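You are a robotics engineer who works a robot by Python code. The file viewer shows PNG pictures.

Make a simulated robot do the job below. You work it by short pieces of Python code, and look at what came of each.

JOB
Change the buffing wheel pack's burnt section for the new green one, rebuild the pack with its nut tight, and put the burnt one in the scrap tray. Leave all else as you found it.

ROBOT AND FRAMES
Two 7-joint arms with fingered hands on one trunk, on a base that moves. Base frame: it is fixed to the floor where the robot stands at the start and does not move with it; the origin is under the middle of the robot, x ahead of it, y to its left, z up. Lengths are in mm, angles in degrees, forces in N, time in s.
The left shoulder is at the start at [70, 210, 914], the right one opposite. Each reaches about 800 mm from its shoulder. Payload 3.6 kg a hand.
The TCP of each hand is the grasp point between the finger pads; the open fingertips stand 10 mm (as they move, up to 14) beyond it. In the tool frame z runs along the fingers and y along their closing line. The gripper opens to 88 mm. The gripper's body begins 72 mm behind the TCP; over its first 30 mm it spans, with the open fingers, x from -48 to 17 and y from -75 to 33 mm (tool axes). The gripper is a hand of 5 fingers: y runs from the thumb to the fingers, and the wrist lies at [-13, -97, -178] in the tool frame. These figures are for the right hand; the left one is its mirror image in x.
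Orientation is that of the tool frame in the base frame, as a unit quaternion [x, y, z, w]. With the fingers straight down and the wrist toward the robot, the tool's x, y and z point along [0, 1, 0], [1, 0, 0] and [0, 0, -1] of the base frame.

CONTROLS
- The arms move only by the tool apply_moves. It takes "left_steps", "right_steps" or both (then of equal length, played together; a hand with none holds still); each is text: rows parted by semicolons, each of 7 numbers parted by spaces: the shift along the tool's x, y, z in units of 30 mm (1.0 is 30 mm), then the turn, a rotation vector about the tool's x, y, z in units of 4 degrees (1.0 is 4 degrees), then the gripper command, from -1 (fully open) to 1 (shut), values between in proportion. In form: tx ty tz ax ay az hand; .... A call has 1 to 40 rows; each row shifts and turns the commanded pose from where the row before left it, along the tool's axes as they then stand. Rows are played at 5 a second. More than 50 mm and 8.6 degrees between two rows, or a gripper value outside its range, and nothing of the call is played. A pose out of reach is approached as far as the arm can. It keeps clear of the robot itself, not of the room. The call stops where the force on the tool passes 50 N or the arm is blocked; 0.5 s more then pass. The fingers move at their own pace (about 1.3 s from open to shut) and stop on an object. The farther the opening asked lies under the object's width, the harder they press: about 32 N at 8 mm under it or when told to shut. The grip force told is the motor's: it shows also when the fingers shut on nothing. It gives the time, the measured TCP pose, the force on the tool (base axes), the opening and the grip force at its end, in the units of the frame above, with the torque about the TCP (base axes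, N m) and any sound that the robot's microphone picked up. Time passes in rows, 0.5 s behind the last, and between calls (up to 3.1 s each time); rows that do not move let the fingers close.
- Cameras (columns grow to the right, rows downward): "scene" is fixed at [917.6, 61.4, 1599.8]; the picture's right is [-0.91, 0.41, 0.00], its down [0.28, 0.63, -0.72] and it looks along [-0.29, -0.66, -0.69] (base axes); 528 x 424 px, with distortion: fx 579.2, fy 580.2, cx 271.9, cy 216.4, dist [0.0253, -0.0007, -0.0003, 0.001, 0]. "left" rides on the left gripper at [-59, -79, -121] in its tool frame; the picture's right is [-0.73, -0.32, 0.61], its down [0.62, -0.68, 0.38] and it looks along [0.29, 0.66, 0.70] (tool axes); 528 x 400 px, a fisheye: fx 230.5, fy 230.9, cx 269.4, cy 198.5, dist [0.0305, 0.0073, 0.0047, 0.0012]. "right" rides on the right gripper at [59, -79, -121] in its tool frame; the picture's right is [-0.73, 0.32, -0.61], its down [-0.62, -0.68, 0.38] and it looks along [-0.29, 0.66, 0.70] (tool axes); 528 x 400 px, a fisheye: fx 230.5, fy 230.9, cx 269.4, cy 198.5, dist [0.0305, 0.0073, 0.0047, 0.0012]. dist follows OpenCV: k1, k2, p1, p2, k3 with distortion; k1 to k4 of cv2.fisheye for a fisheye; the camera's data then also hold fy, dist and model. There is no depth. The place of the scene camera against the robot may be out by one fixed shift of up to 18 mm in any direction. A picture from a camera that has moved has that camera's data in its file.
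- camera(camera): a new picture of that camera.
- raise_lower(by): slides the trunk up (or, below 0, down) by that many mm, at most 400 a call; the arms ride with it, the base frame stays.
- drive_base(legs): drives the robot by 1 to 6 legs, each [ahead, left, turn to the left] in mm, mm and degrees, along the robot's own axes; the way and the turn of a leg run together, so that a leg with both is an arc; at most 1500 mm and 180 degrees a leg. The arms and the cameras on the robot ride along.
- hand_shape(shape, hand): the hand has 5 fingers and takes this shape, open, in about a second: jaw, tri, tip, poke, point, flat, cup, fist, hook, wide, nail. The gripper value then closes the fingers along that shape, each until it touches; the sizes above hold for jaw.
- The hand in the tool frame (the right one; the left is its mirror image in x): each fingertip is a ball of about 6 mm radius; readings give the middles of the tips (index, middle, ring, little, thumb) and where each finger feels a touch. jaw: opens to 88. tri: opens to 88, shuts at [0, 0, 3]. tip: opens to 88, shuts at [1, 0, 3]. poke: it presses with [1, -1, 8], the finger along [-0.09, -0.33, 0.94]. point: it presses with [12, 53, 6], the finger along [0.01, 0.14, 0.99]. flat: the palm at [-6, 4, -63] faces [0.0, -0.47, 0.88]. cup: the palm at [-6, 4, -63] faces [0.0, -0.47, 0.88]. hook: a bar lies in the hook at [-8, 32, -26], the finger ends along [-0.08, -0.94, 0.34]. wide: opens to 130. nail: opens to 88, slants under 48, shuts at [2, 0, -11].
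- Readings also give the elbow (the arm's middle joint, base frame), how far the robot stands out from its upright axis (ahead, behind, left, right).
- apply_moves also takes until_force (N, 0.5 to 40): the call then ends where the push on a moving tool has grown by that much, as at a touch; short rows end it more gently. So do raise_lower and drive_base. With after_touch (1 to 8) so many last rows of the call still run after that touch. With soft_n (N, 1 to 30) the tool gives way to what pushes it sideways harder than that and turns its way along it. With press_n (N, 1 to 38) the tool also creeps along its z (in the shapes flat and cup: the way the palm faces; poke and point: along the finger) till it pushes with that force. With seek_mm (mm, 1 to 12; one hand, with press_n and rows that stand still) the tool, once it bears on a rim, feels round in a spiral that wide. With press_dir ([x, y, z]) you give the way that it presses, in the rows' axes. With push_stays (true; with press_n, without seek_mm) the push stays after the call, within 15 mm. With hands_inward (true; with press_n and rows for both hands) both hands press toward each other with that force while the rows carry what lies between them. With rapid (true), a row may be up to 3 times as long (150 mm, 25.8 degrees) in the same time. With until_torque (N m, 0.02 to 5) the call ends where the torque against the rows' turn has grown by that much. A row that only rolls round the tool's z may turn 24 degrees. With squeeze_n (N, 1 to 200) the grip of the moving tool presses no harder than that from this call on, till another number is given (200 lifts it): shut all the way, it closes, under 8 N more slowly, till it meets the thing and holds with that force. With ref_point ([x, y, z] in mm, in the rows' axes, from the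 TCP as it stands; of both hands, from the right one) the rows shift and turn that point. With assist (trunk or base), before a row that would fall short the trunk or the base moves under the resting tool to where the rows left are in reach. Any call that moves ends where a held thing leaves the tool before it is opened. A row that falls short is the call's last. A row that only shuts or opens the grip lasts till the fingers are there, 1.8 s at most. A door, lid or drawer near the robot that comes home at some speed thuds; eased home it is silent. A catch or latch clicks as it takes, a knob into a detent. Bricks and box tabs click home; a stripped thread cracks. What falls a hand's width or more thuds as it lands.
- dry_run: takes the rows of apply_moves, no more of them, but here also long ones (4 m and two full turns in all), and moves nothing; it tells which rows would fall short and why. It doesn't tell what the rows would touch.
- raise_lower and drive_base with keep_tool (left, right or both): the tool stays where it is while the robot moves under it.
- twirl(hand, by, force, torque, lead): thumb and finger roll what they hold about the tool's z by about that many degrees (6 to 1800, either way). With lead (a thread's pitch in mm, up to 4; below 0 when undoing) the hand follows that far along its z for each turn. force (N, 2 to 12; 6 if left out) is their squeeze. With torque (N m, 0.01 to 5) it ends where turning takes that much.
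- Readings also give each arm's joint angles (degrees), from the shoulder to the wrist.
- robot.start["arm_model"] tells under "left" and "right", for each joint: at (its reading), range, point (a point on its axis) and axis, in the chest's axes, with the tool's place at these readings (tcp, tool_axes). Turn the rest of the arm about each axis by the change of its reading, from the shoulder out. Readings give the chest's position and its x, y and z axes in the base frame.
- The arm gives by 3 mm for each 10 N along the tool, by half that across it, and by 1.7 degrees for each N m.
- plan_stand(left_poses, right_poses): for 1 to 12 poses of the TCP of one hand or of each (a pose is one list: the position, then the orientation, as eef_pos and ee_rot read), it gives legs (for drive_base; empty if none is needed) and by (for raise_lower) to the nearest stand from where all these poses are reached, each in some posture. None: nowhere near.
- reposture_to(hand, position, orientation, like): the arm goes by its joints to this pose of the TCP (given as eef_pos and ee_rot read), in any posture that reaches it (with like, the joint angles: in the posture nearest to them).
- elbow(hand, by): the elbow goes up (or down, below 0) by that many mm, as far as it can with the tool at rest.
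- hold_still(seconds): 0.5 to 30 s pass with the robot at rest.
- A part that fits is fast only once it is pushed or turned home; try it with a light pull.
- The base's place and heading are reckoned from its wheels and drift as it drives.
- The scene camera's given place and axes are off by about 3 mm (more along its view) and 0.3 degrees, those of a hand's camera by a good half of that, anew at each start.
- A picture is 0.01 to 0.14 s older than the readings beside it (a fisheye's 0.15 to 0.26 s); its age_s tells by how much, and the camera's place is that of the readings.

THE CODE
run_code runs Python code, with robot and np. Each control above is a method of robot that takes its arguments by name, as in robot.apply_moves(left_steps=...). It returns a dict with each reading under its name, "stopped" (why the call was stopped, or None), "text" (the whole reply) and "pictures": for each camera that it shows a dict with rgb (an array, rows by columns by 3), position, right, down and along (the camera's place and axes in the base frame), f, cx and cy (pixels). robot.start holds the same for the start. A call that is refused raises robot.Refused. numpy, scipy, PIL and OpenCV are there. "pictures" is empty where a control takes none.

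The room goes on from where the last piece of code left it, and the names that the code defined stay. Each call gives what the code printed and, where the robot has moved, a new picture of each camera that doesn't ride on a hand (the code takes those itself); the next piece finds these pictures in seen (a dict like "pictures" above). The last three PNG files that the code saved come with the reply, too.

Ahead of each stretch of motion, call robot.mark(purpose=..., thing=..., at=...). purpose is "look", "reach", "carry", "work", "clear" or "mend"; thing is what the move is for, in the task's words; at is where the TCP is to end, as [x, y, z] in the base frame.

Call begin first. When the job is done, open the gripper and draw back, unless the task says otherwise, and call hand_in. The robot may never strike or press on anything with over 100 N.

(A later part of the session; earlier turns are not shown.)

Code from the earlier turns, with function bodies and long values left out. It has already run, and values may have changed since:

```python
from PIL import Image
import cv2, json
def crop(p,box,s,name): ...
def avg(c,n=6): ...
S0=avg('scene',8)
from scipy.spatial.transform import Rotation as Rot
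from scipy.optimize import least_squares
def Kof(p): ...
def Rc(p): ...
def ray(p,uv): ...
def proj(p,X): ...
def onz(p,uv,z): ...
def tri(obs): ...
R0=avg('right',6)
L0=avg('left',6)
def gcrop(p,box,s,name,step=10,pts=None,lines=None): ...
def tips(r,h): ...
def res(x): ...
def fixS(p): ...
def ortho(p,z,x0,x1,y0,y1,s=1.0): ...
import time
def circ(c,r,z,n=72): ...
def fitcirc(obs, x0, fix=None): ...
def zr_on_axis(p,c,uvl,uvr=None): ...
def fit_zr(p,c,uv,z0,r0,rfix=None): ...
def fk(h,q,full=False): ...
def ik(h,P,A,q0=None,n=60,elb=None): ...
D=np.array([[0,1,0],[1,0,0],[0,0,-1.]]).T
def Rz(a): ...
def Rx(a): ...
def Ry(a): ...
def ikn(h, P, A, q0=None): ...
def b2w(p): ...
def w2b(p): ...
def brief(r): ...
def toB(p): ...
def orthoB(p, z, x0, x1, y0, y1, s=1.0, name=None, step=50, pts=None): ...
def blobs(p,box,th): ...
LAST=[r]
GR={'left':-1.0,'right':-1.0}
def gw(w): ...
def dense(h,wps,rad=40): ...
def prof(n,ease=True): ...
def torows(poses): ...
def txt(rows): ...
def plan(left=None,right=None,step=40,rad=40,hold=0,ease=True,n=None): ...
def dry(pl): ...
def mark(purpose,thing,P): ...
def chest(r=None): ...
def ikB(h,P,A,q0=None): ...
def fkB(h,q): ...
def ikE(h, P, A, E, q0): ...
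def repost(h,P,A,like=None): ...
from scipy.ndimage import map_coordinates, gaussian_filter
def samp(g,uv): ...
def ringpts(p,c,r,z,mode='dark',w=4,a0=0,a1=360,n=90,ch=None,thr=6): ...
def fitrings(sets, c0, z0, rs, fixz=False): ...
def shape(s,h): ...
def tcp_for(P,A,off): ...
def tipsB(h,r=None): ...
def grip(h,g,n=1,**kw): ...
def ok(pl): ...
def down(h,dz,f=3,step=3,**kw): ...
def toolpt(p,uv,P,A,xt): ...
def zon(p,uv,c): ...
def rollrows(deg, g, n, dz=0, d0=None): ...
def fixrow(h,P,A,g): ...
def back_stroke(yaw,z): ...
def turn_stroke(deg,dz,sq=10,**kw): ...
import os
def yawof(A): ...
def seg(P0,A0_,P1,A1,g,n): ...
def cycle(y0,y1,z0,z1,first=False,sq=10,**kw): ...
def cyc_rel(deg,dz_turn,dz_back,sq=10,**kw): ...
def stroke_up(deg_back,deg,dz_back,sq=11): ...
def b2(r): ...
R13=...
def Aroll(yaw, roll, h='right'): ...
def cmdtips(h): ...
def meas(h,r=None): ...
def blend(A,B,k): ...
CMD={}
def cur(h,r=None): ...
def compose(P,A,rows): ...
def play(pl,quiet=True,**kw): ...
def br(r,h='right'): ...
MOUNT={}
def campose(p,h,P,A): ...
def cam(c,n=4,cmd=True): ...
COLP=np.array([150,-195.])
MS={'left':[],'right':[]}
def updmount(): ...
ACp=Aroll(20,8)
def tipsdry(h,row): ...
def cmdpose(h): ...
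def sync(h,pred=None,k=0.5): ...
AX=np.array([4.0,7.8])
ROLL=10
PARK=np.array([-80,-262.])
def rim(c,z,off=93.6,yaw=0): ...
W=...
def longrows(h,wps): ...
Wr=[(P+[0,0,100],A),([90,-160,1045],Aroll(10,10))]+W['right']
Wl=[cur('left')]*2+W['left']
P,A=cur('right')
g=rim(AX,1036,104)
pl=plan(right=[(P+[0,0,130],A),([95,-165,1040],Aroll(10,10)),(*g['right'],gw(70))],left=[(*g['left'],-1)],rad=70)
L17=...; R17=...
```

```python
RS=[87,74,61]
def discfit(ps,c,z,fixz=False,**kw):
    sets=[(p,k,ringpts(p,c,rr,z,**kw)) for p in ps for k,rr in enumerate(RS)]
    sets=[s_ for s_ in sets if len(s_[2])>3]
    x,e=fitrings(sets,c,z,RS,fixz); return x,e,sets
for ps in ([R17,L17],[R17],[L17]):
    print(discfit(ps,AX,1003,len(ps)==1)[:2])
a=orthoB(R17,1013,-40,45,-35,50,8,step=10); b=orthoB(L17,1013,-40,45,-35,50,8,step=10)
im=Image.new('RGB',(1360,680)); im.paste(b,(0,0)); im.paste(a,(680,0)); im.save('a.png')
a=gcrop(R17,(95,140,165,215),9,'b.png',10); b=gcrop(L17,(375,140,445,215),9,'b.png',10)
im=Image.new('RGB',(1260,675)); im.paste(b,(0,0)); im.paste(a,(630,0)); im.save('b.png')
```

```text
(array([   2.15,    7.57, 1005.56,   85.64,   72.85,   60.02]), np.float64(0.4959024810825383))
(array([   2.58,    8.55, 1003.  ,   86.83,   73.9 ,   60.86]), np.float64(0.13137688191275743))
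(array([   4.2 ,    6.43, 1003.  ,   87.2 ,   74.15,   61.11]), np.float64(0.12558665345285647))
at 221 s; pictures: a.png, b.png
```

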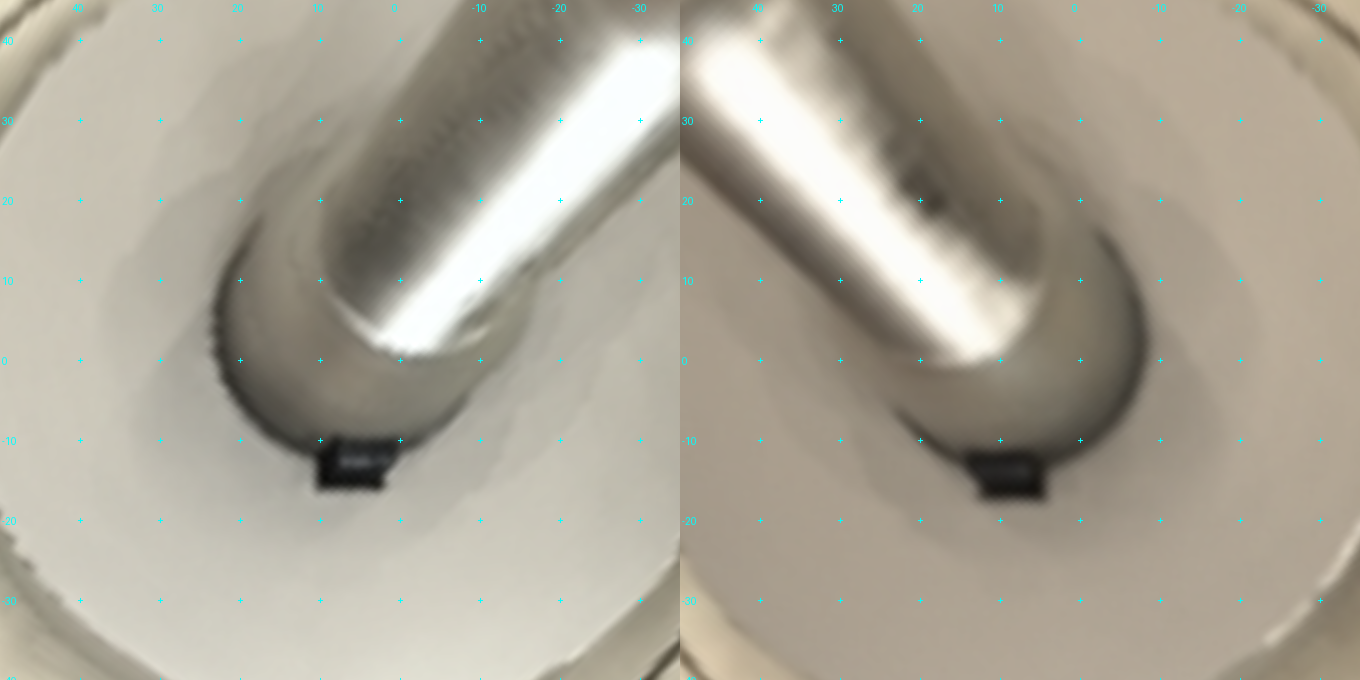

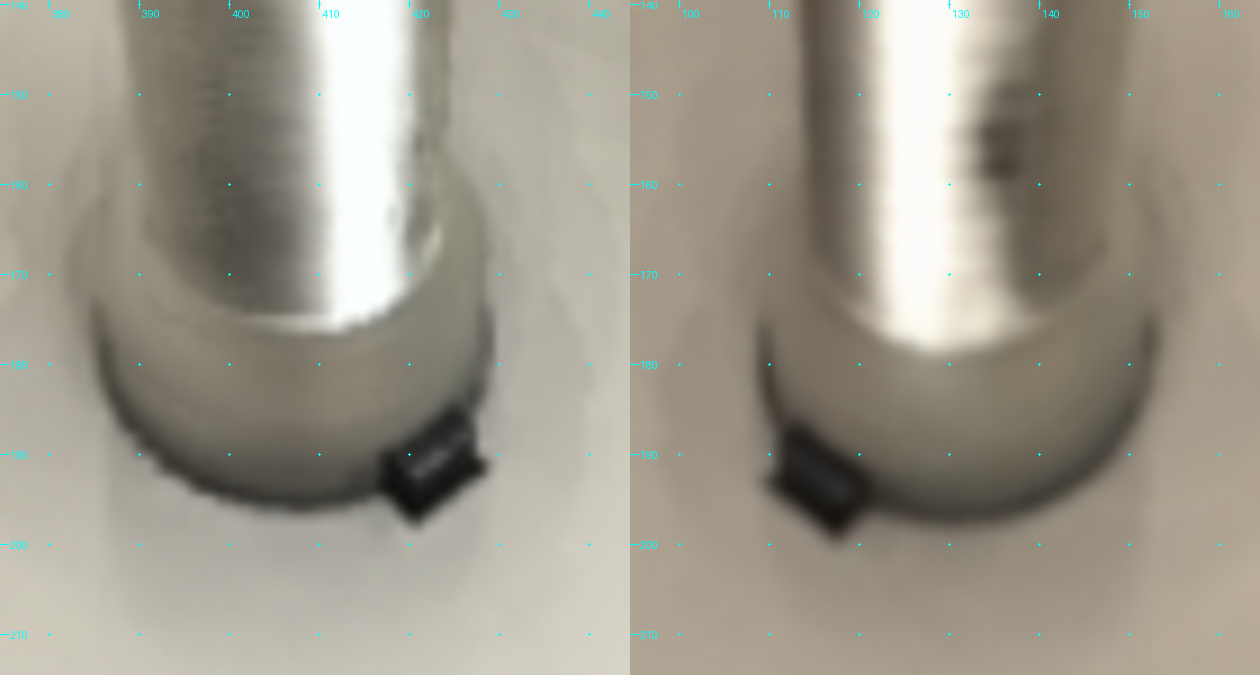

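```python
AX=np.array([3.8,7.5]); REF17=(R17,L17)
def both(wl,**kw): return plan(left=[w['left'] for w in wl],right=[w['right'] for w in wl],**kw)
def bb(r):
    br(r,'left'); br(r,'right'); print('   tips L',np.array(r['left_fingertips'])[[0,4]].tolist(),'R',np.array(r['right_fingertips'])[[0,4]].tolist())
def midref():
    (Pl,Al),(Pr,Ar)=cur('left'),cur('right'); return [float(v) for v in Ar.T@((Pl-Pr)/2)]
mark('reach','white section',rim(AX,996.5)['right'][0])
r=play(both([rim(AX,1003,100),rim(AX,996.5,98),rim(AX,996.5,95.5)],step=10,rad=6)); bb(r)
Z=[[0]*6+[-1]]
r=play({'left':Z*6,'right':Z*6},press_n=8,hands_inward=True,ref_point=midref()); bb(r); print(r['text'].split('chest axes')[1])
R18=cam('right'); L18=cam('left'); crop(R18,(0,0,528,400),2.2,'a.png'); crop(L18,(0,0,528,400),2.2,'b.png')
```

```text
t 223.0 left cmd [  4.2 103.4 998. ] meas [  3.7 102.5 998.1] rot [ 0.1  0.1 -9.9] F [0.1 0.4 0.2] T [ 0.01 -0.02 -0.02] w 88.1 gf 0.0 q [  88   68 -118  120   35  -42   82] elb [-271.  342. 1303.] touch None heard None stop None
t 223.0 right cmd [  4.2 -88.3 997.8] meas [  4.  -87.9 997.7] rot [ 0.1 -0.2  9.8] F [-0.6  0.6  0.7] T [ 0.02 -0.01 -0.02] w 80.5 gf 0.0 q [  84   15 -111  107   36  -70  113] elb [ -97. -407. 1276.] touch None heard None stop None
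   tips L [[-0.3, 48.9, 2.2], [0.1, -49.3, 0.7]] R [[0.3, 47.8, 2.7], [-0.1, -49.9, 1.2]]
t 224.9 left cmd [  4.8  96.5 998.2] meas [  5.3  99.4 999.6] rot [ 0.2  0.1 -9.9] F [-0.1  3.3 -0.2] T [0.   0.02 0.01] w 81.2 gf 0.0 q [  88   68 -117  120   35  -43   83] elb [-266.  344. 1299.] touch [[-4.1, 46.1, -2.8], None, None, None, [-3.1, -46.9, -2.6]] heard None stop None
t 224.9 right cmd [  4.3 -81.2 998. ] meas [  5.9 -82.9 998.4] rot [-0.  -0.1  9.7] F [-0.2 -3.8 -0.2] T [ 0.04 -0.02  0.02] w 83.1 gf 0.0 q [  84   14 -111  106   36  -71  113] elb [ -97. -400. 1276.] touch [[3.9, 46.5, -5.0], None, None, None, [2.7, -47.2, -1.7]] heard None stop None
   tips L [[0.7, 49.1, 1.6], [2.1, -50.7, 0.9]] R [[-1.0, 50.8, 0.8], [-2.5, -50.8, 0.9]]
: [[0.2317, -0.9728, -0.0027], [0.9728, 0.2317, -0.0011], [0.0017, -0.0024, 1.0]]
at 225 s; pictures: scene, a.png, b.png
```

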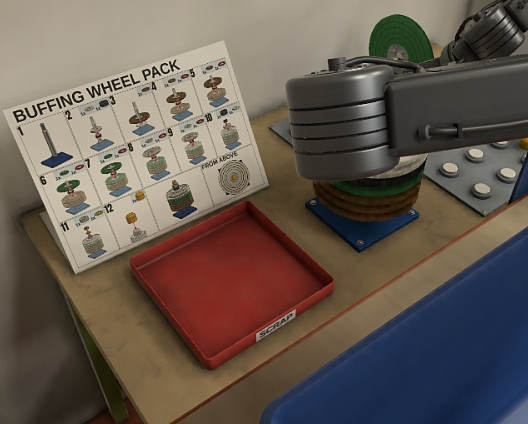

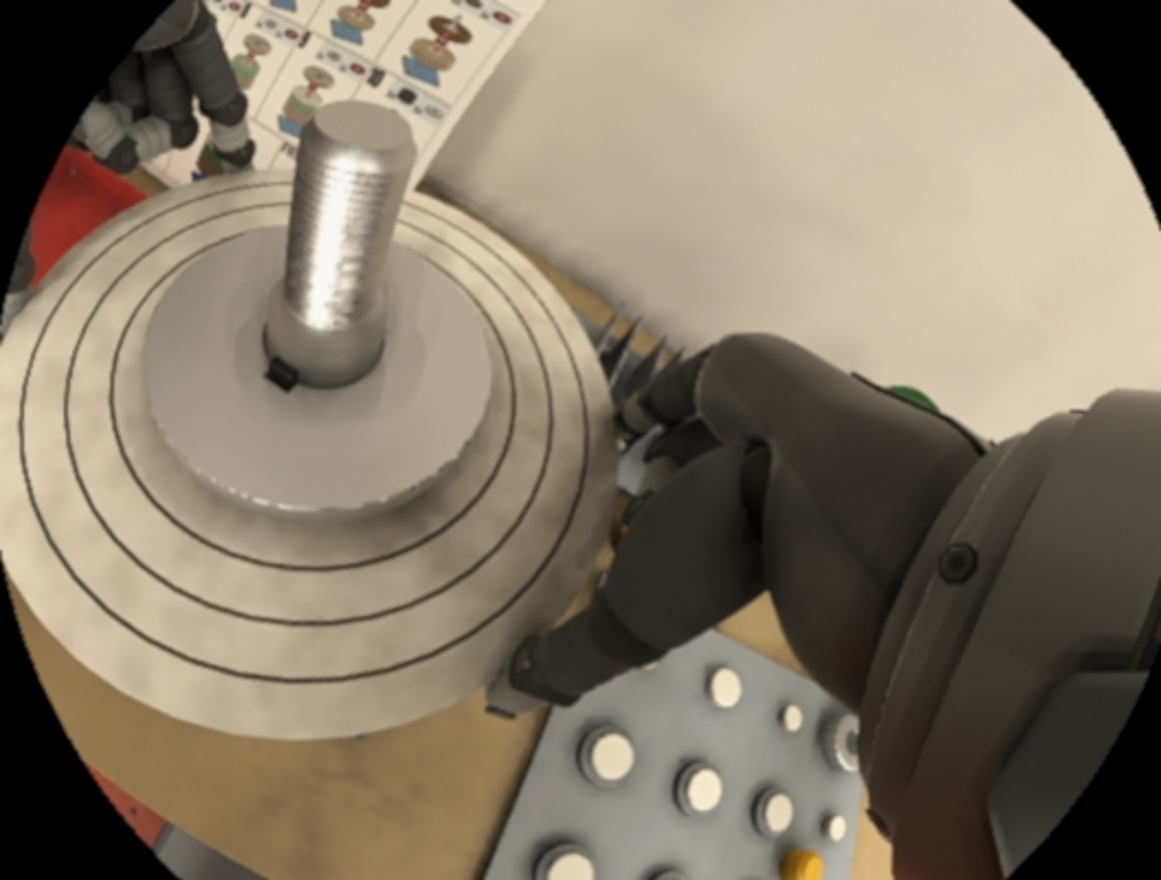

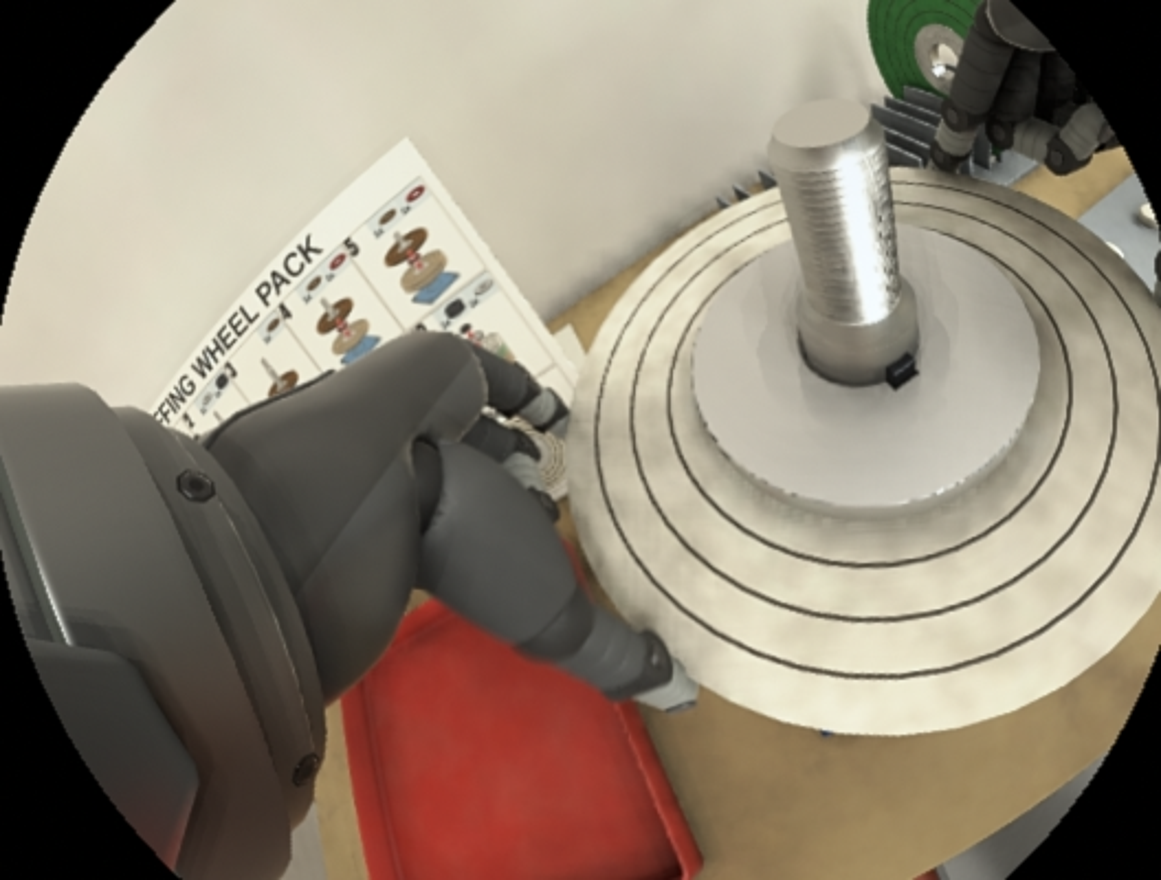

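```python
mark('reach','white section',cur('right')[0])
r=play({'left':Z*8,'right':Z*8},press_n=11,hands_inward=True,ref_point=midref()); bb(r); print(r['text'].split('chest axes')[1])
R18=cam('right'); L18=cam('left'); a=crop(R18,(190,150,340,350),4,'a.png'); b=crop(L18,(190,150,340,350),4,'b.png')
im=Image.new('RGB',(1200,800)); im.paste(b,(0,0)); im.paste(a,(600,0)); im.save('b.png'); os.remove('a.png')
```

```text
t 227.7 left cmd [  4.6  95.2 998. ] meas [  5.   99.1 999.4] rot [ 0.3 -0.2 -9.8] F [ 0.1 10.6 -0. ] T [ 0.01 -0.1   0.07] w 75.2 gf 0.1 q [  88   68 -117  121   34  -43   84] elb [-266.  344. 1299.] touch [[-4.0, 43.1, -1.6], None, None, None, [-4.6, -47.8, 0.7]] heard None stop None
t 227.7 right cmd [  4.2 -80.3 998.2] meas [  6.  -82.6 998.2] rot [-0.3 -0.1  9.7] F [ 0.9 -9.9 -0.2] T [ 0.02 -0.   -0.15] w 75.6 gf 0.1 q [  83   14 -110  106   36  -71  114] elb [ -96. -399. 1275.] touch [[3.8, 47.5, -3.2], None, None, None, [0.8, -47.1, 0.2]] heard None stop None
   tips L [[-0.2, 46.2, 2.9], [-0.2, -49.6, -0.1]] R [[-0.3, 49.4, 1.8], [-2.4, -49.9, 0.0]]
: [[0.2317, -0.9728, -0.003], [0.9728, 0.2317, -0.0013], [0.0019, -0.0026, 1.0]]
at 228 s; pictures: scene, b.png
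```

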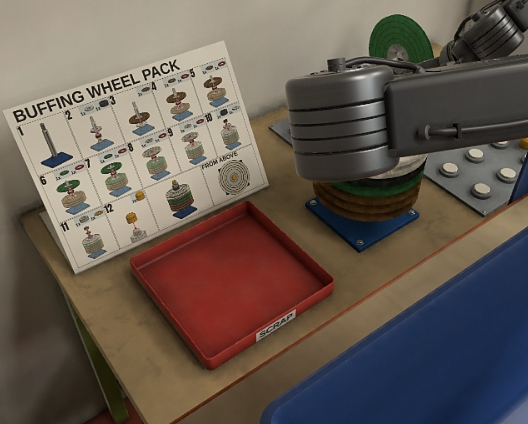

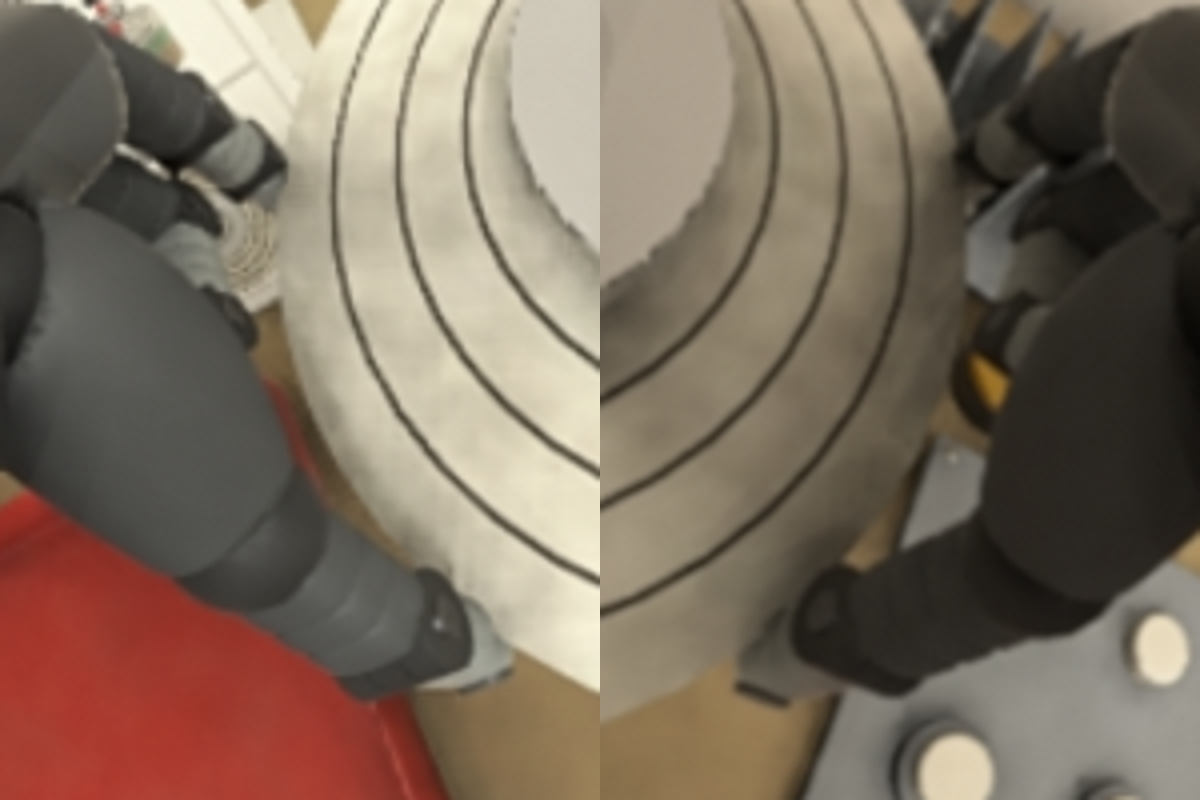

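```python
def shift2(wl,step=8,rad=30,hold=0,ease=True,n=None):
    # wl: offsets from the present commanded poses, same for both hands
    return plan(**{h:[(cur(h)[0]+np.array(w,float),cur(h)[1]) for w in wl] for h in ['left','right']},step=step,rad=rad,hold=hold,ease=ease,n=n)
def carry(pl,f=11,**kw): return play(pl,press_n=f,hands_inward=True,ref_point=midref(),**kw)
def mid(): return (cur('left')[0]+cur('right')[0])/2
def camm(h,n=4):
    # camera pose for a squeezing hand: commanded pose, less the give along the squeeze
    p=cam(h,n); Pm,Am=meas(h); P,A=cur(h); u=cur('left')[0]-cur('right')[0]; u/=np.linalg.norm(u)
    half=(meas('left')[0]-meas('right')[0])@u/2
    return campose(p,h,mid()+u*HALF[0]*(1 if h=='left' else -1),A)
HALF=[90.9]; W1_PICK=(mid(),cur('left'),cur('right'))
R18=camm('right'); L18=camm('left'); print([discfit([p],AX,1003,True)[0] for p in (L18,R18)],mid())
mark('carry','white section',rim(PARK,823)['right'][0])
r=carry(shift2([(0,0,25)],step=4,hold=2)); bb(r)
R19=camm('right'); L19=camm('left'); print([discfit([p],AX,1028,True)[0] for p in (L19,R19)],mid())
a=crop(R19,(0,0,330,400),2.2,'a.png'); b=crop(L19,(198,0,528,400),2.2,'b.png')
def side(ims,name):
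    W=sum(i.width for i in ims); H=max(i.height for i in ims); im=Image.new('RGB',(W,H)); x=0
    for i in ims: im.paste(i,(x,0)); x+=i.width
    im.save(name)
side([b,a],'b.png'); os.remove('a.png')
```

```text
[array([   1.74,    5.95, 1003.  ,   87.27,   74.22,   61.21]), array([  -0.56,    9.1 , 1003.  ,   87.53,   74.43,   61.37])] [  4.38   7.48 998.1 ]
t 233.2 left cmd [   4.6   95.  1023. ] meas [   5.7   99.  1021. ] rot [ 0.7 -0.  -9.6] F [ 1.5 10.2 -2.7] T [ 0.02 -0.01  0.11] w 70.4 gf 0.1 q [  91   69 -116  123   39  -45   80] elb [-275.  345. 1306.] touch [[-3.7, 42.8, 0.8], None, None, None, [-2.0, -47.2, 1.2]] heard None stop None
t 233.2 right cmd [   4.2  -80.3 1023.2] meas [   7.   -83.6 1022.8] rot [-0.5 -0.   9.8] F [  3.  -12.2  -2.8] T [-0.01  0.01 -0.22] w 75.2 gf 0.1 q [  86   15 -108  108   39  -73  112] elb [ -91. -406. 1288.] touch [[4.7, 42.9, -0.5], None, None, None, [1.1, -48.6, 0.0]] heard None stop None
   tips L [[0.1, 44.2, 2.9], [3.8, -49.1, -1.0]] R [[-0.4, 45.2, 2.7], [-3.3, -49.7, 0.4]]
[array([   1.41,    5.99, 1028.  ,   87.  ,   74.  ,   60.98]), array([  -1.29,    8.92, 1028.  ,   87.15,   74.18,   61.12])] [   4.36    7.37 1023.12]
at 234 s; pictures: scene, b.png
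```

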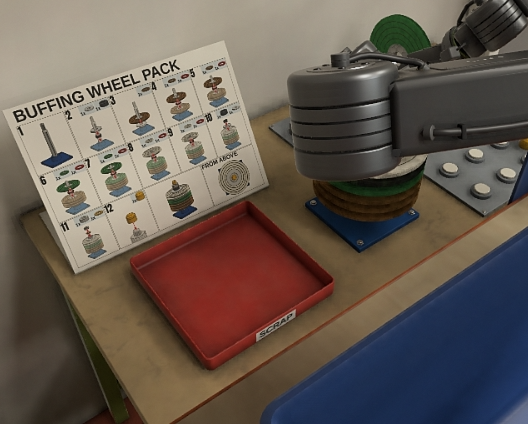

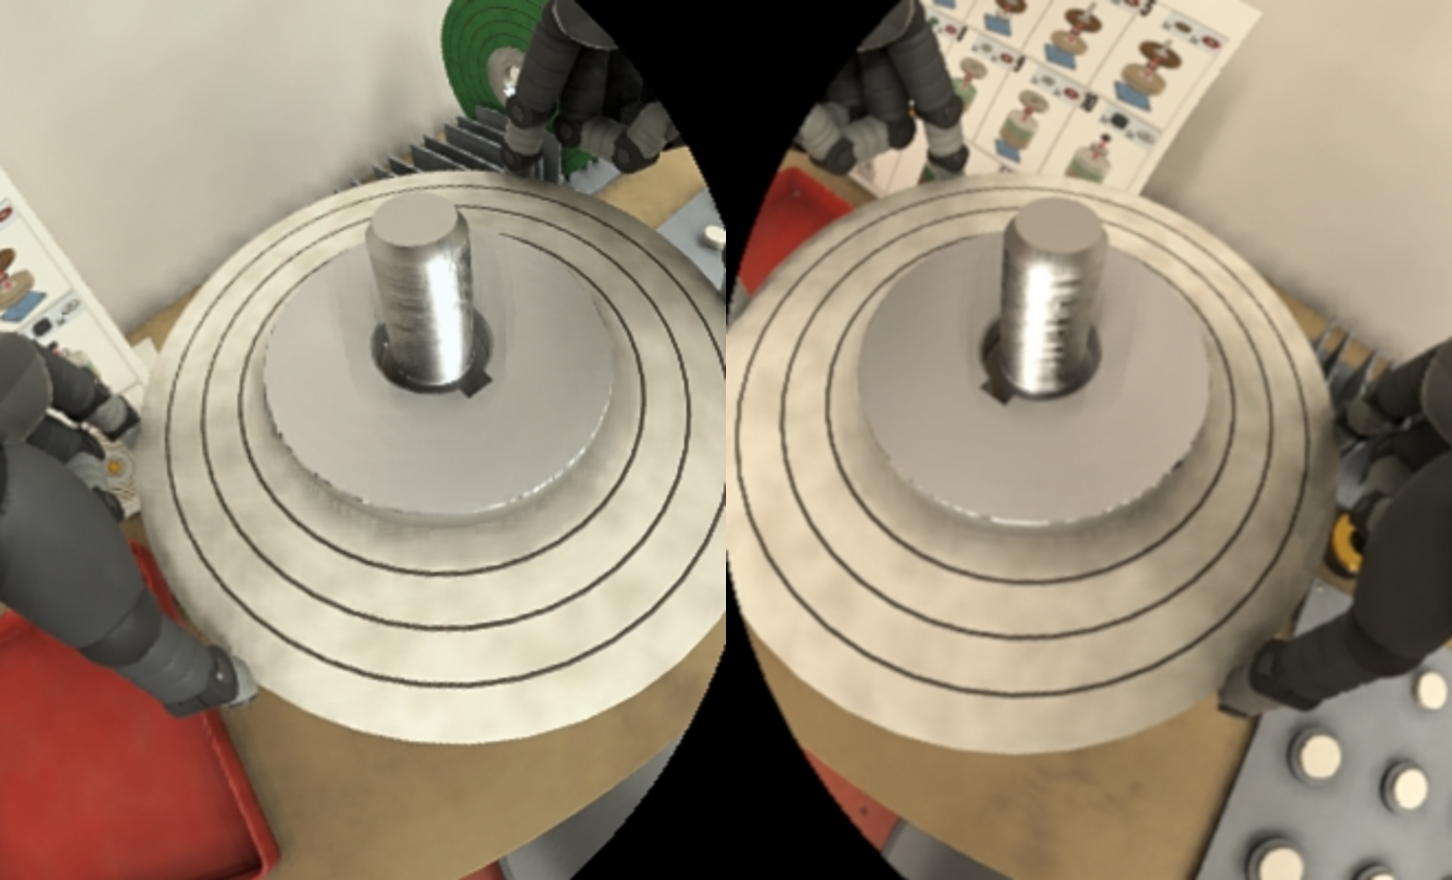

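```python
m=mid()
pl=shift2([np.array([m[0],m[1],1104])-m],step=10)
if ok(pl):
    r=carry(pl); bb(r)
    R20=camm('right',2); L20=camm('left',2); z=1003+mid()[2]-998.1; print([discfit([p],AX-[3,0],z,True)[0] for p in (L20,R20)],mid())
    side([crop(L20,(198,0,528,400),2.2,'b.png'),crop(R20,(0,0,330,400),2.2,'b.png')],'b.png')
```

```text
t 238.5 left cmd [   5.    96.2 1104. ] meas [   5.7   99.8 1102.8] rot [ 0.5  0.1 -9.6] F [-0.5 12.2 -1.1] T [-0.02 -0.04  0.11] w 71.8 gf 0.1 q [ 100   73 -110  127   56  -54   70] elb [-288.  351. 1334.] touch [[-3.7, 40.9, 0.7], None, None, None, [-2.0, -47.8, 1.2]] heard None stop None
t 238.5 right cmd [   4.3  -81.  1103.5] meas [   5.7  -84.3 1104.9] rot [-0.3 -0.   9.7] F [  0.1 -11.7  -1.4] T [-0.02  0.01 -0.17] w 75.3 gf 0.0 q [  93   17 -100  113   50  -78  107] elb [ -92. -416. 1326.] touch [[4.0, 41.4, 1.2], None, None, None, [1.0, -48.2, 1.2]] heard None stop None
   tips L [[-0.4, 42.5, 3.1], [3.8, -49.1, -1.0]] R [[1.2, 43.3, 4.0], [-2.8, -49.0, 0.3]]
[array([  -0.62,    6.65, 1108.62,   86.56,   73.59,   60.7 ]), array([  -2.66,    9.37, 1108.62,   86.5 ,   73.59,   60.68])] [   4.65    7.59 1103.72]
at 239 s; pictures: scene, b.png
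```

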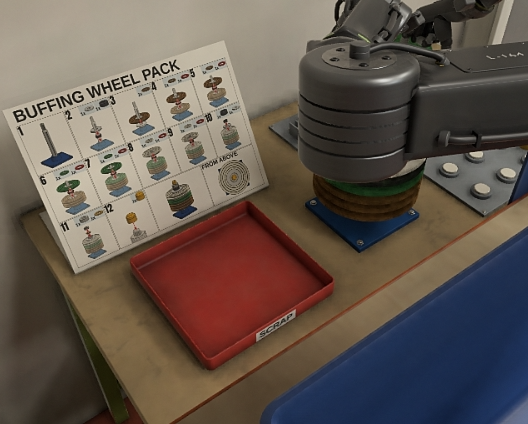

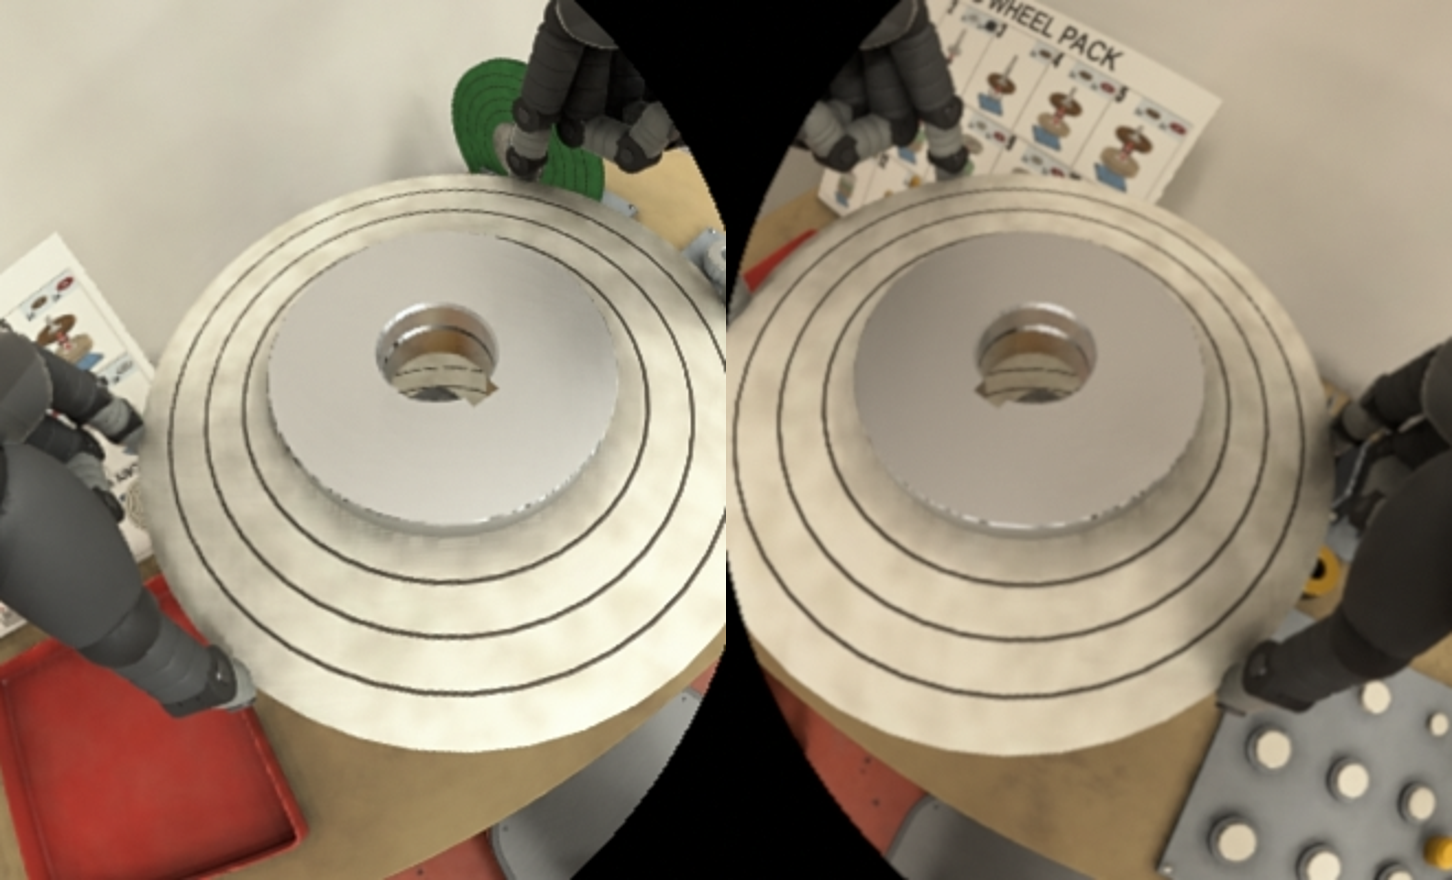

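```python
m=mid()
pl=shift2([np.array([-15,-185,1104])-m,np.array([-77,-264,1040])-m,np.array([-77,-264,836])-m],step=26,rad=50)
if ok(pl):
    r=carry(pl); bb(r)
    R21=camm('right',2); L21=camm('left',2); z=1002+mid()[2]-998.1; print([discfit([p],mid()[:2]-[6,0],z,True)[0] for p in (L21,R21)],mid())
    side([crop(L21,(198,0,528,400),2.2,'b.png'),crop(R21,(0,0,330,400),2.2,'b.png')],'b.png')
```

```text
t 246.1 left cmd [ -76.6 -204.9  836. ] meas [ -78.9 -204.6  845.8] rot [  0.5  -2.2 -10. ] F [-6.   4.2 20.5] T [ 0.07 -1.09  0.28] w 81.7 gf 0.1 q [  61    9 -120   97   10  -72  124] elb [-141.   87. 1154.] touch [[1.4, 55.0, 1.8], None, None, None, None] heard thud stop None
t 246.1 right cmd [ -77.2 -323.6  835.8] meas [ -79.5 -326.3  837.1] rot [ 0.1 -0.3 10. ] F [0.5 0.4 0.5] T [0.01 0.02 0.  ] w 79.1 gf 0.0 q [  51   55 -109  112   -5  -49  110] elb [-249. -589. 1186.] touch None heard thud stop None
   tips L [[2.8, 54.3, -1.6], [-0.3, -50.2, 0.9]] R [[1.2, 44.7, 3.3], [-0.1, -49.7, 0.8]]
[array([ -83.17, -263.66,  839.77,   87.18,   74.13,   61.56]), array([ -82.37, -264.21,  839.77,   87.62,   73.49,   60.56])] [ -76.87 -264.24  835.87]
at 246 s; pictures: scene, b.png
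```

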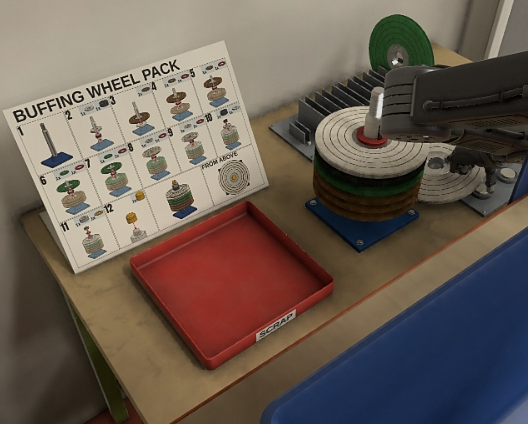

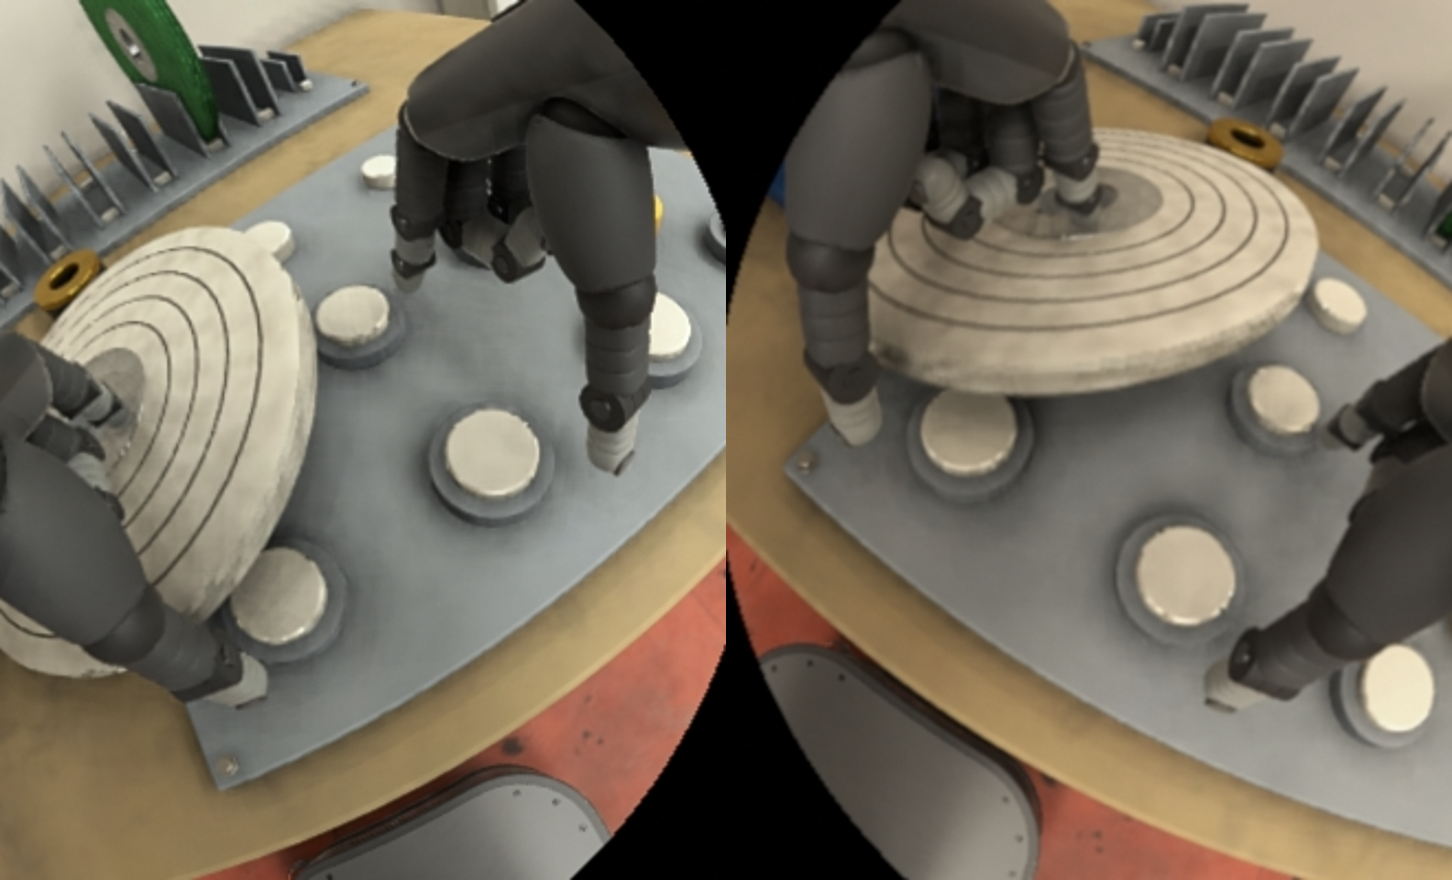

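```python
Pl,Al=cur('left'); Pr,Ar=cur('right')
mark('mend','white section',Pr+[0,-60,130])
pl=plan(left=[(Pl+[0,0,60],Al),(Pl+[0,0,130],Al)],right=[(Pr+[0,-20,60],Ar),(Pr+[0,-60,130],Ar)],step=25)
if ok(pl):
    r=play(pl); bb(r)
R22=cam('right'); L22=cam('left'); crop(R22,(0,0,528,400),2.2,'a.png'); crop(L22,(0,0,528,400),2.2,'b.png'); S22=cam('scene'); crop(S22,(280,50,528,270),4.5,'c.png')
```

```text
t 249.7 left cmd [ -76.7 -204.9  966.3] meas [ -76.8 -205.   965.8] rot [ 0.1 -0.1 -9.7] F [ 0.2  0.3 -0.5] T [ 0.    0.02 -0.02] w 77.3 gf 0.1 q [  76   12 -113  116   26  -81  122] elb [-109.  108. 1233.] touch None heard None stop None
t 249.7 right cmd [ -77.2 -383.5  965.8] meas [ -77.8 -382.8  966.6] rot [ 0.1 -0.2 10. ] F [-0.3 -0.   0.5] T [-0.04  0.04  0.  ] w 79.1 gf 0.1 q [  65   78 -106  133   15  -48   91] elb [-310. -649. 1277.] touch None heard None stop None
   tips L [[-1.0, 49.2, 2.3], [-0.3, -50.2, 0.9]] R [[1.2, 44.7, 3.3], [-0.1, -49.7, 0.8]]
at 251 s; pictures: scene, a.png, b.png, c.png
```

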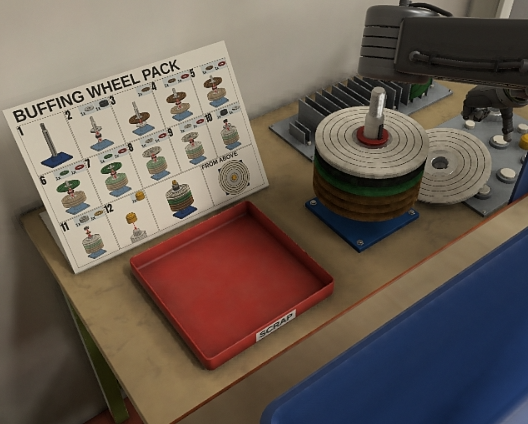

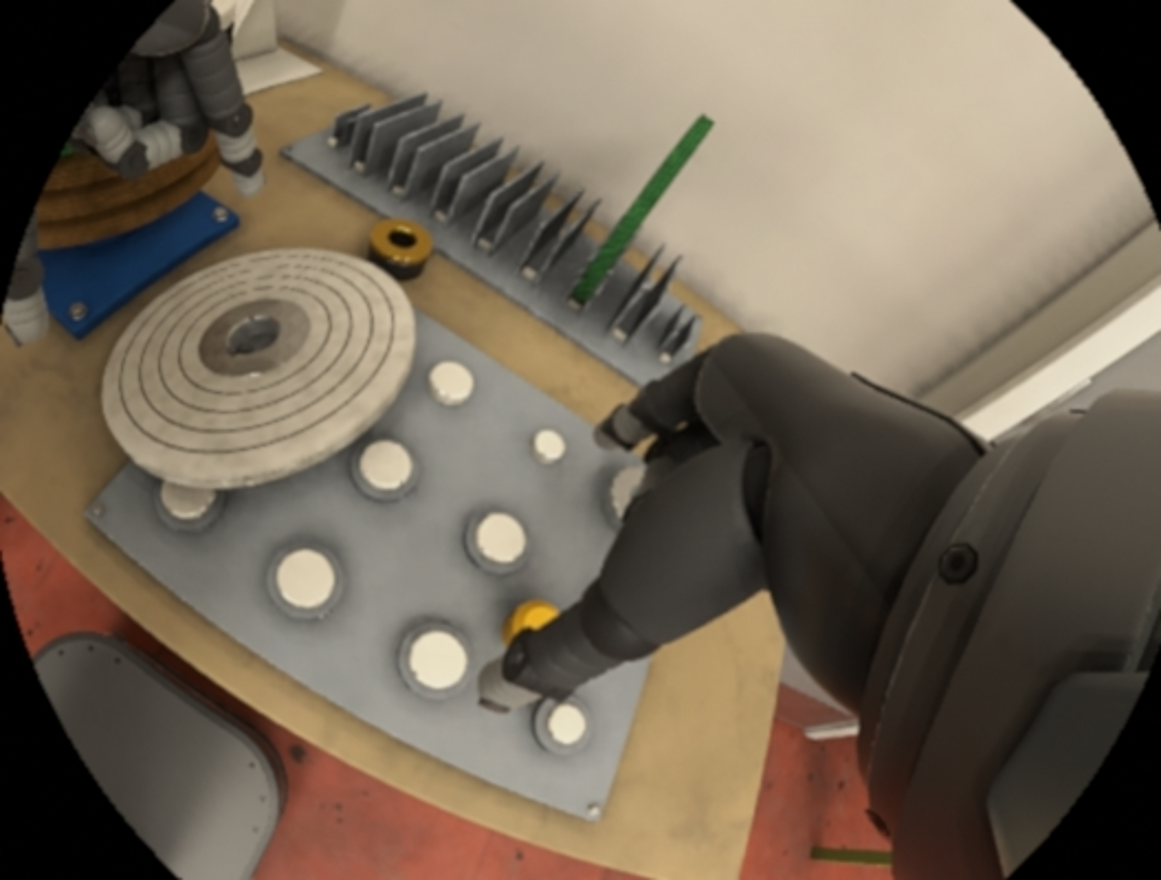

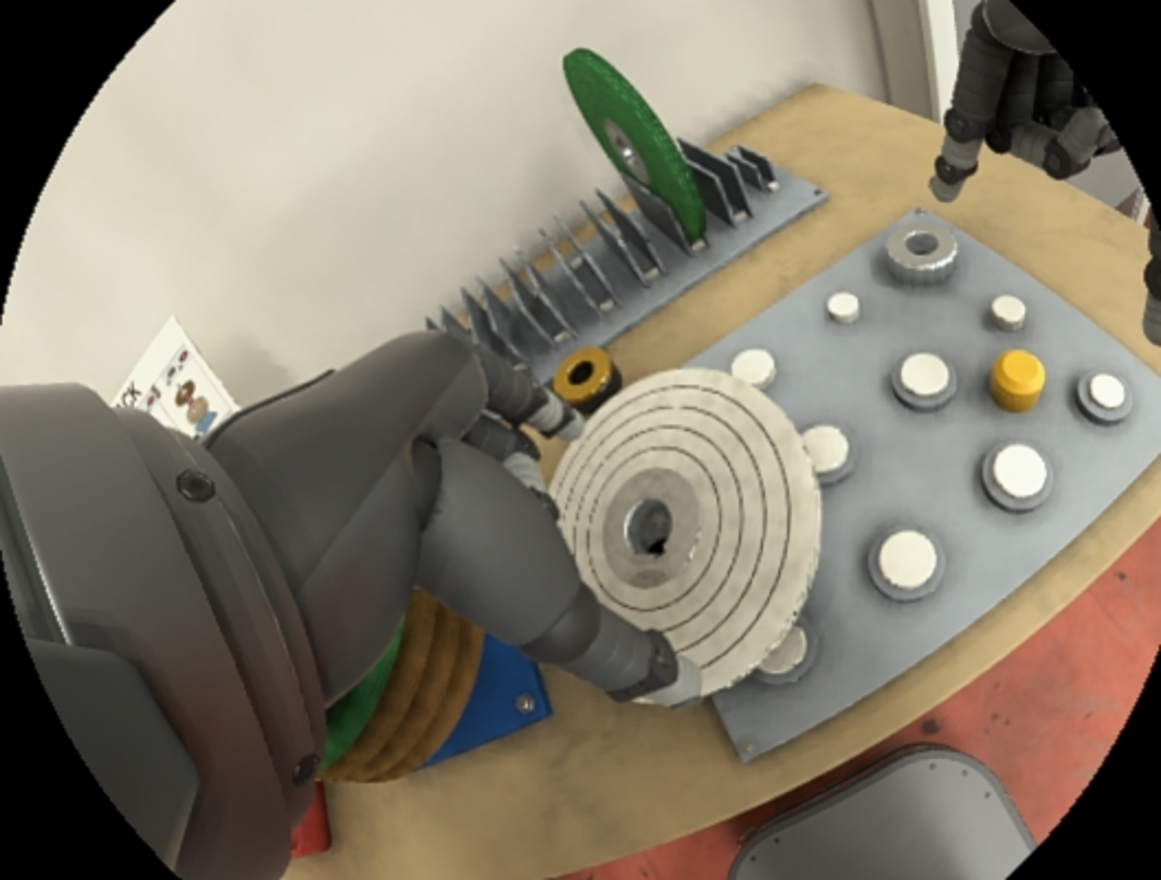

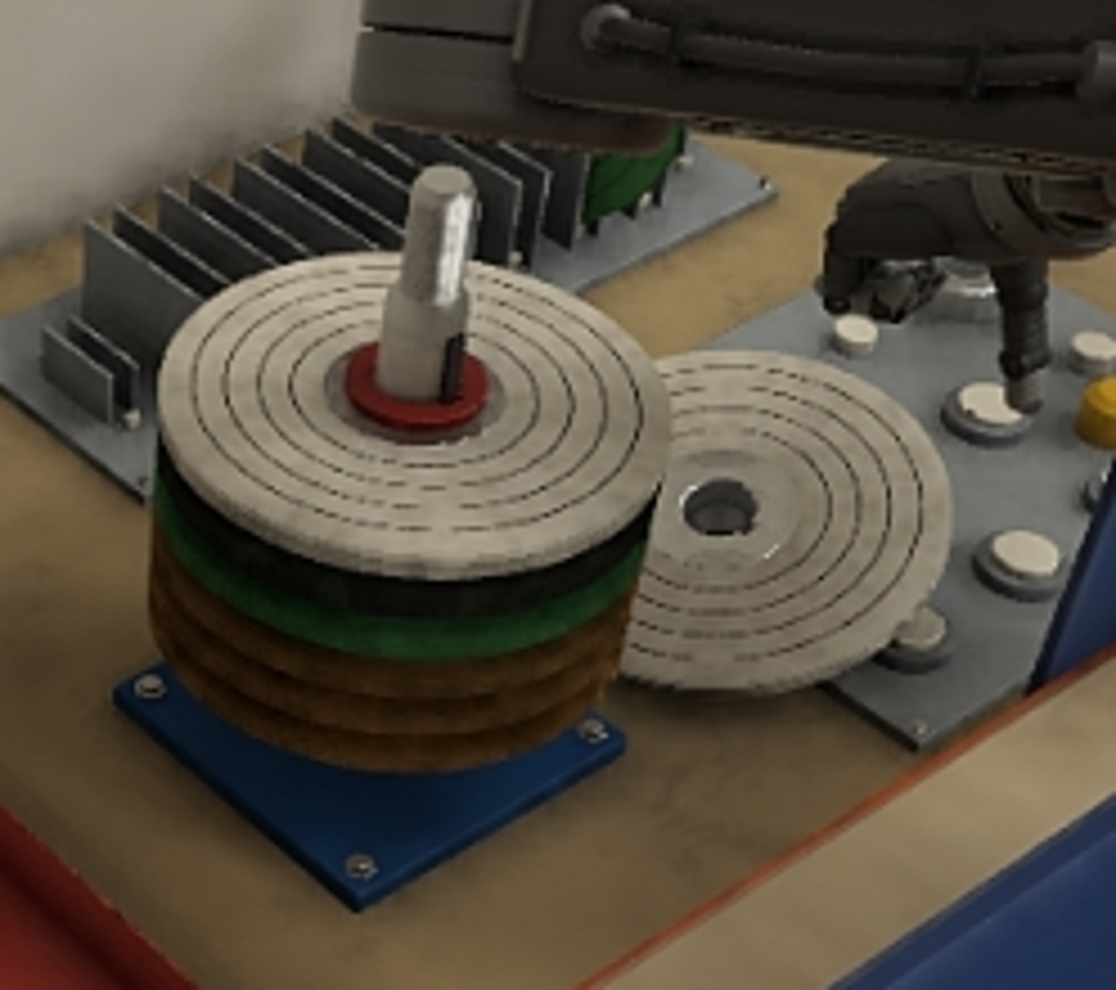

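```python
def basis(n):
    n=np.array(n,float); n/=np.linalg.norm(n); a=np.array([1.,0,0]) if abs(n[0])<0.9 else np.array([0,1.,0]); u=a-n*(a@n); u/=np.linalg.norm(u); return u,np.cross(n,u),n
def circ3(c,n,r,k=72):
    u,v,n=basis(n); a=np.linspace(0,2*np.pi,k+1)[:,None]; return np.array(c)+r*(np.cos(a)*u+np.sin(a)*v)
def onplane(p,uv,c,n):
    d=np.atleast_2d(ray(p,uv)); o=p['position']; return o+d*(((np.array(c)-o)@n)/(d@n))[:,None]
def ringpts3(p,c,n,r,w=4,k=120,thr=6,mode='dark',ch=None):
    u,v,n=basis(n); g=p['rgb'].astype(float); g=g.mean(2) if ch is None else g@np.array(ch,float); g=gaussian_filter(g,0.6); out=[]; t=np.linspace(-w,w,41)[:,None]
    for a in np.linspace(0,2*np.pi,k,endpoint=False):
        uv=proj(p,np.array(c)+(r+t)*(np.cos(a)*u+np.sin(a)*v))
        if uv.min()<2 or uv[:,0].max()>p['rgb'].shape[1]-3 or uv[:,1].max()>p['rgb'].shape[0]-3: continue
        if np.linalg.norm(uv[0]-uv[-1])<3: continue
        s_=samp(g,uv)
        if mode=='dark':
            if abs(s_[0]-s_[-1])>0.35*max(s_[0],s_[-1]): continue
            s_=s_-np.linspace(s_[0],s_[-1],41); i=s_.argmin(); good=s_[i]<-thr
        else:
            d=np.convolve(np.gradient(s_)*(1 if mode=='up' else -1),np.ones(5),'same'); i=d.argmax(); good=d[i]>thr
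        if good and 3<i<37: out.append(uv[i])
    return np.array(out)
def fit3(sets,c,n):
    # sets: (p, radius, pts); returns centre, normal
    u,v,n=basis(n)
    def f(x):
        nn=n+x[3]*u/100+x[4]*v/100; nn/=np.linalg.norm(nn)
        return np.concatenate([np.linalg.norm(onplane(p,uv,x[:3],nn)-x[:3],axis=1)-r for p,r,uv in sets if len(uv)>1])
    s=least_squares(f,[*c,0,0],loss='cauchy',f_scale=0.6); nn=n+s.x[3]*u/100+s.x[4]*v/100
    return s.x[:3],nn/np.linalg.norm(nn),np.median(abs(s.fun)),len(s.fun)
RS5=[87,74,61,48]
def disc3(ps,c,n,rs=RS5,it=3,**kw):
    for i in range(it):
        sets=[(p,rr,ringpts3(p,c,n,rr,w=5 if i==0 else 3.5,**kw)) for p in ps for rr in rs]; c,n,e,k=fit3(sets,c,n)
    return c,n,e,k
print(tri([(R22,(115,151.5)),(L22,(294.5,239))]))
c0=tri([(R22,(115,151.5)),(L22,(294.5,239))])[0]
sets=[(R22,100,np.array([(47,175),(70,135),(110,117),(150,114),(180,127),(188,148),(170,180),(130,208),(90,214),(60,200)])),(L22,100,np.array([(252,222),(275,183),(315,167),(350,178),(368,210),(371,245),(360,280),(335,307)]))]
c,n,e,k=fit3(sets,c0,[0,0.15,1]); print(c,n,e)
c,n,e,k=disc3([R22,L22],c,n); print(c,n,e,k,np.degrees(np.arccos(n[2]))); W1c,W1n=c,n
gcrop(R22,(30,95,210,250),6,'a.png',0,lines=[proj(R22,circ3(c,n,rr)) for rr in (100,87,16.3)])
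crop(R21,(0,40,300,260),4,'b.png'); crop(L21,(190,80,400,340),4,'c.png')
```

```text
(array([ -14.8, -193.7,  848.5]), [[0.2, -0.3], [0.2, 0.3]])
[ -12.2  -194.2   845.51] [0.03 0.3  0.95] 1.2399607917967188
[ -12.28 -191.72  844.42] [0.01 0.29 0.96] 0.4769391146999311 749 17.14724532760564
at 251 s; pictures: a.png, b.png, c.png
```

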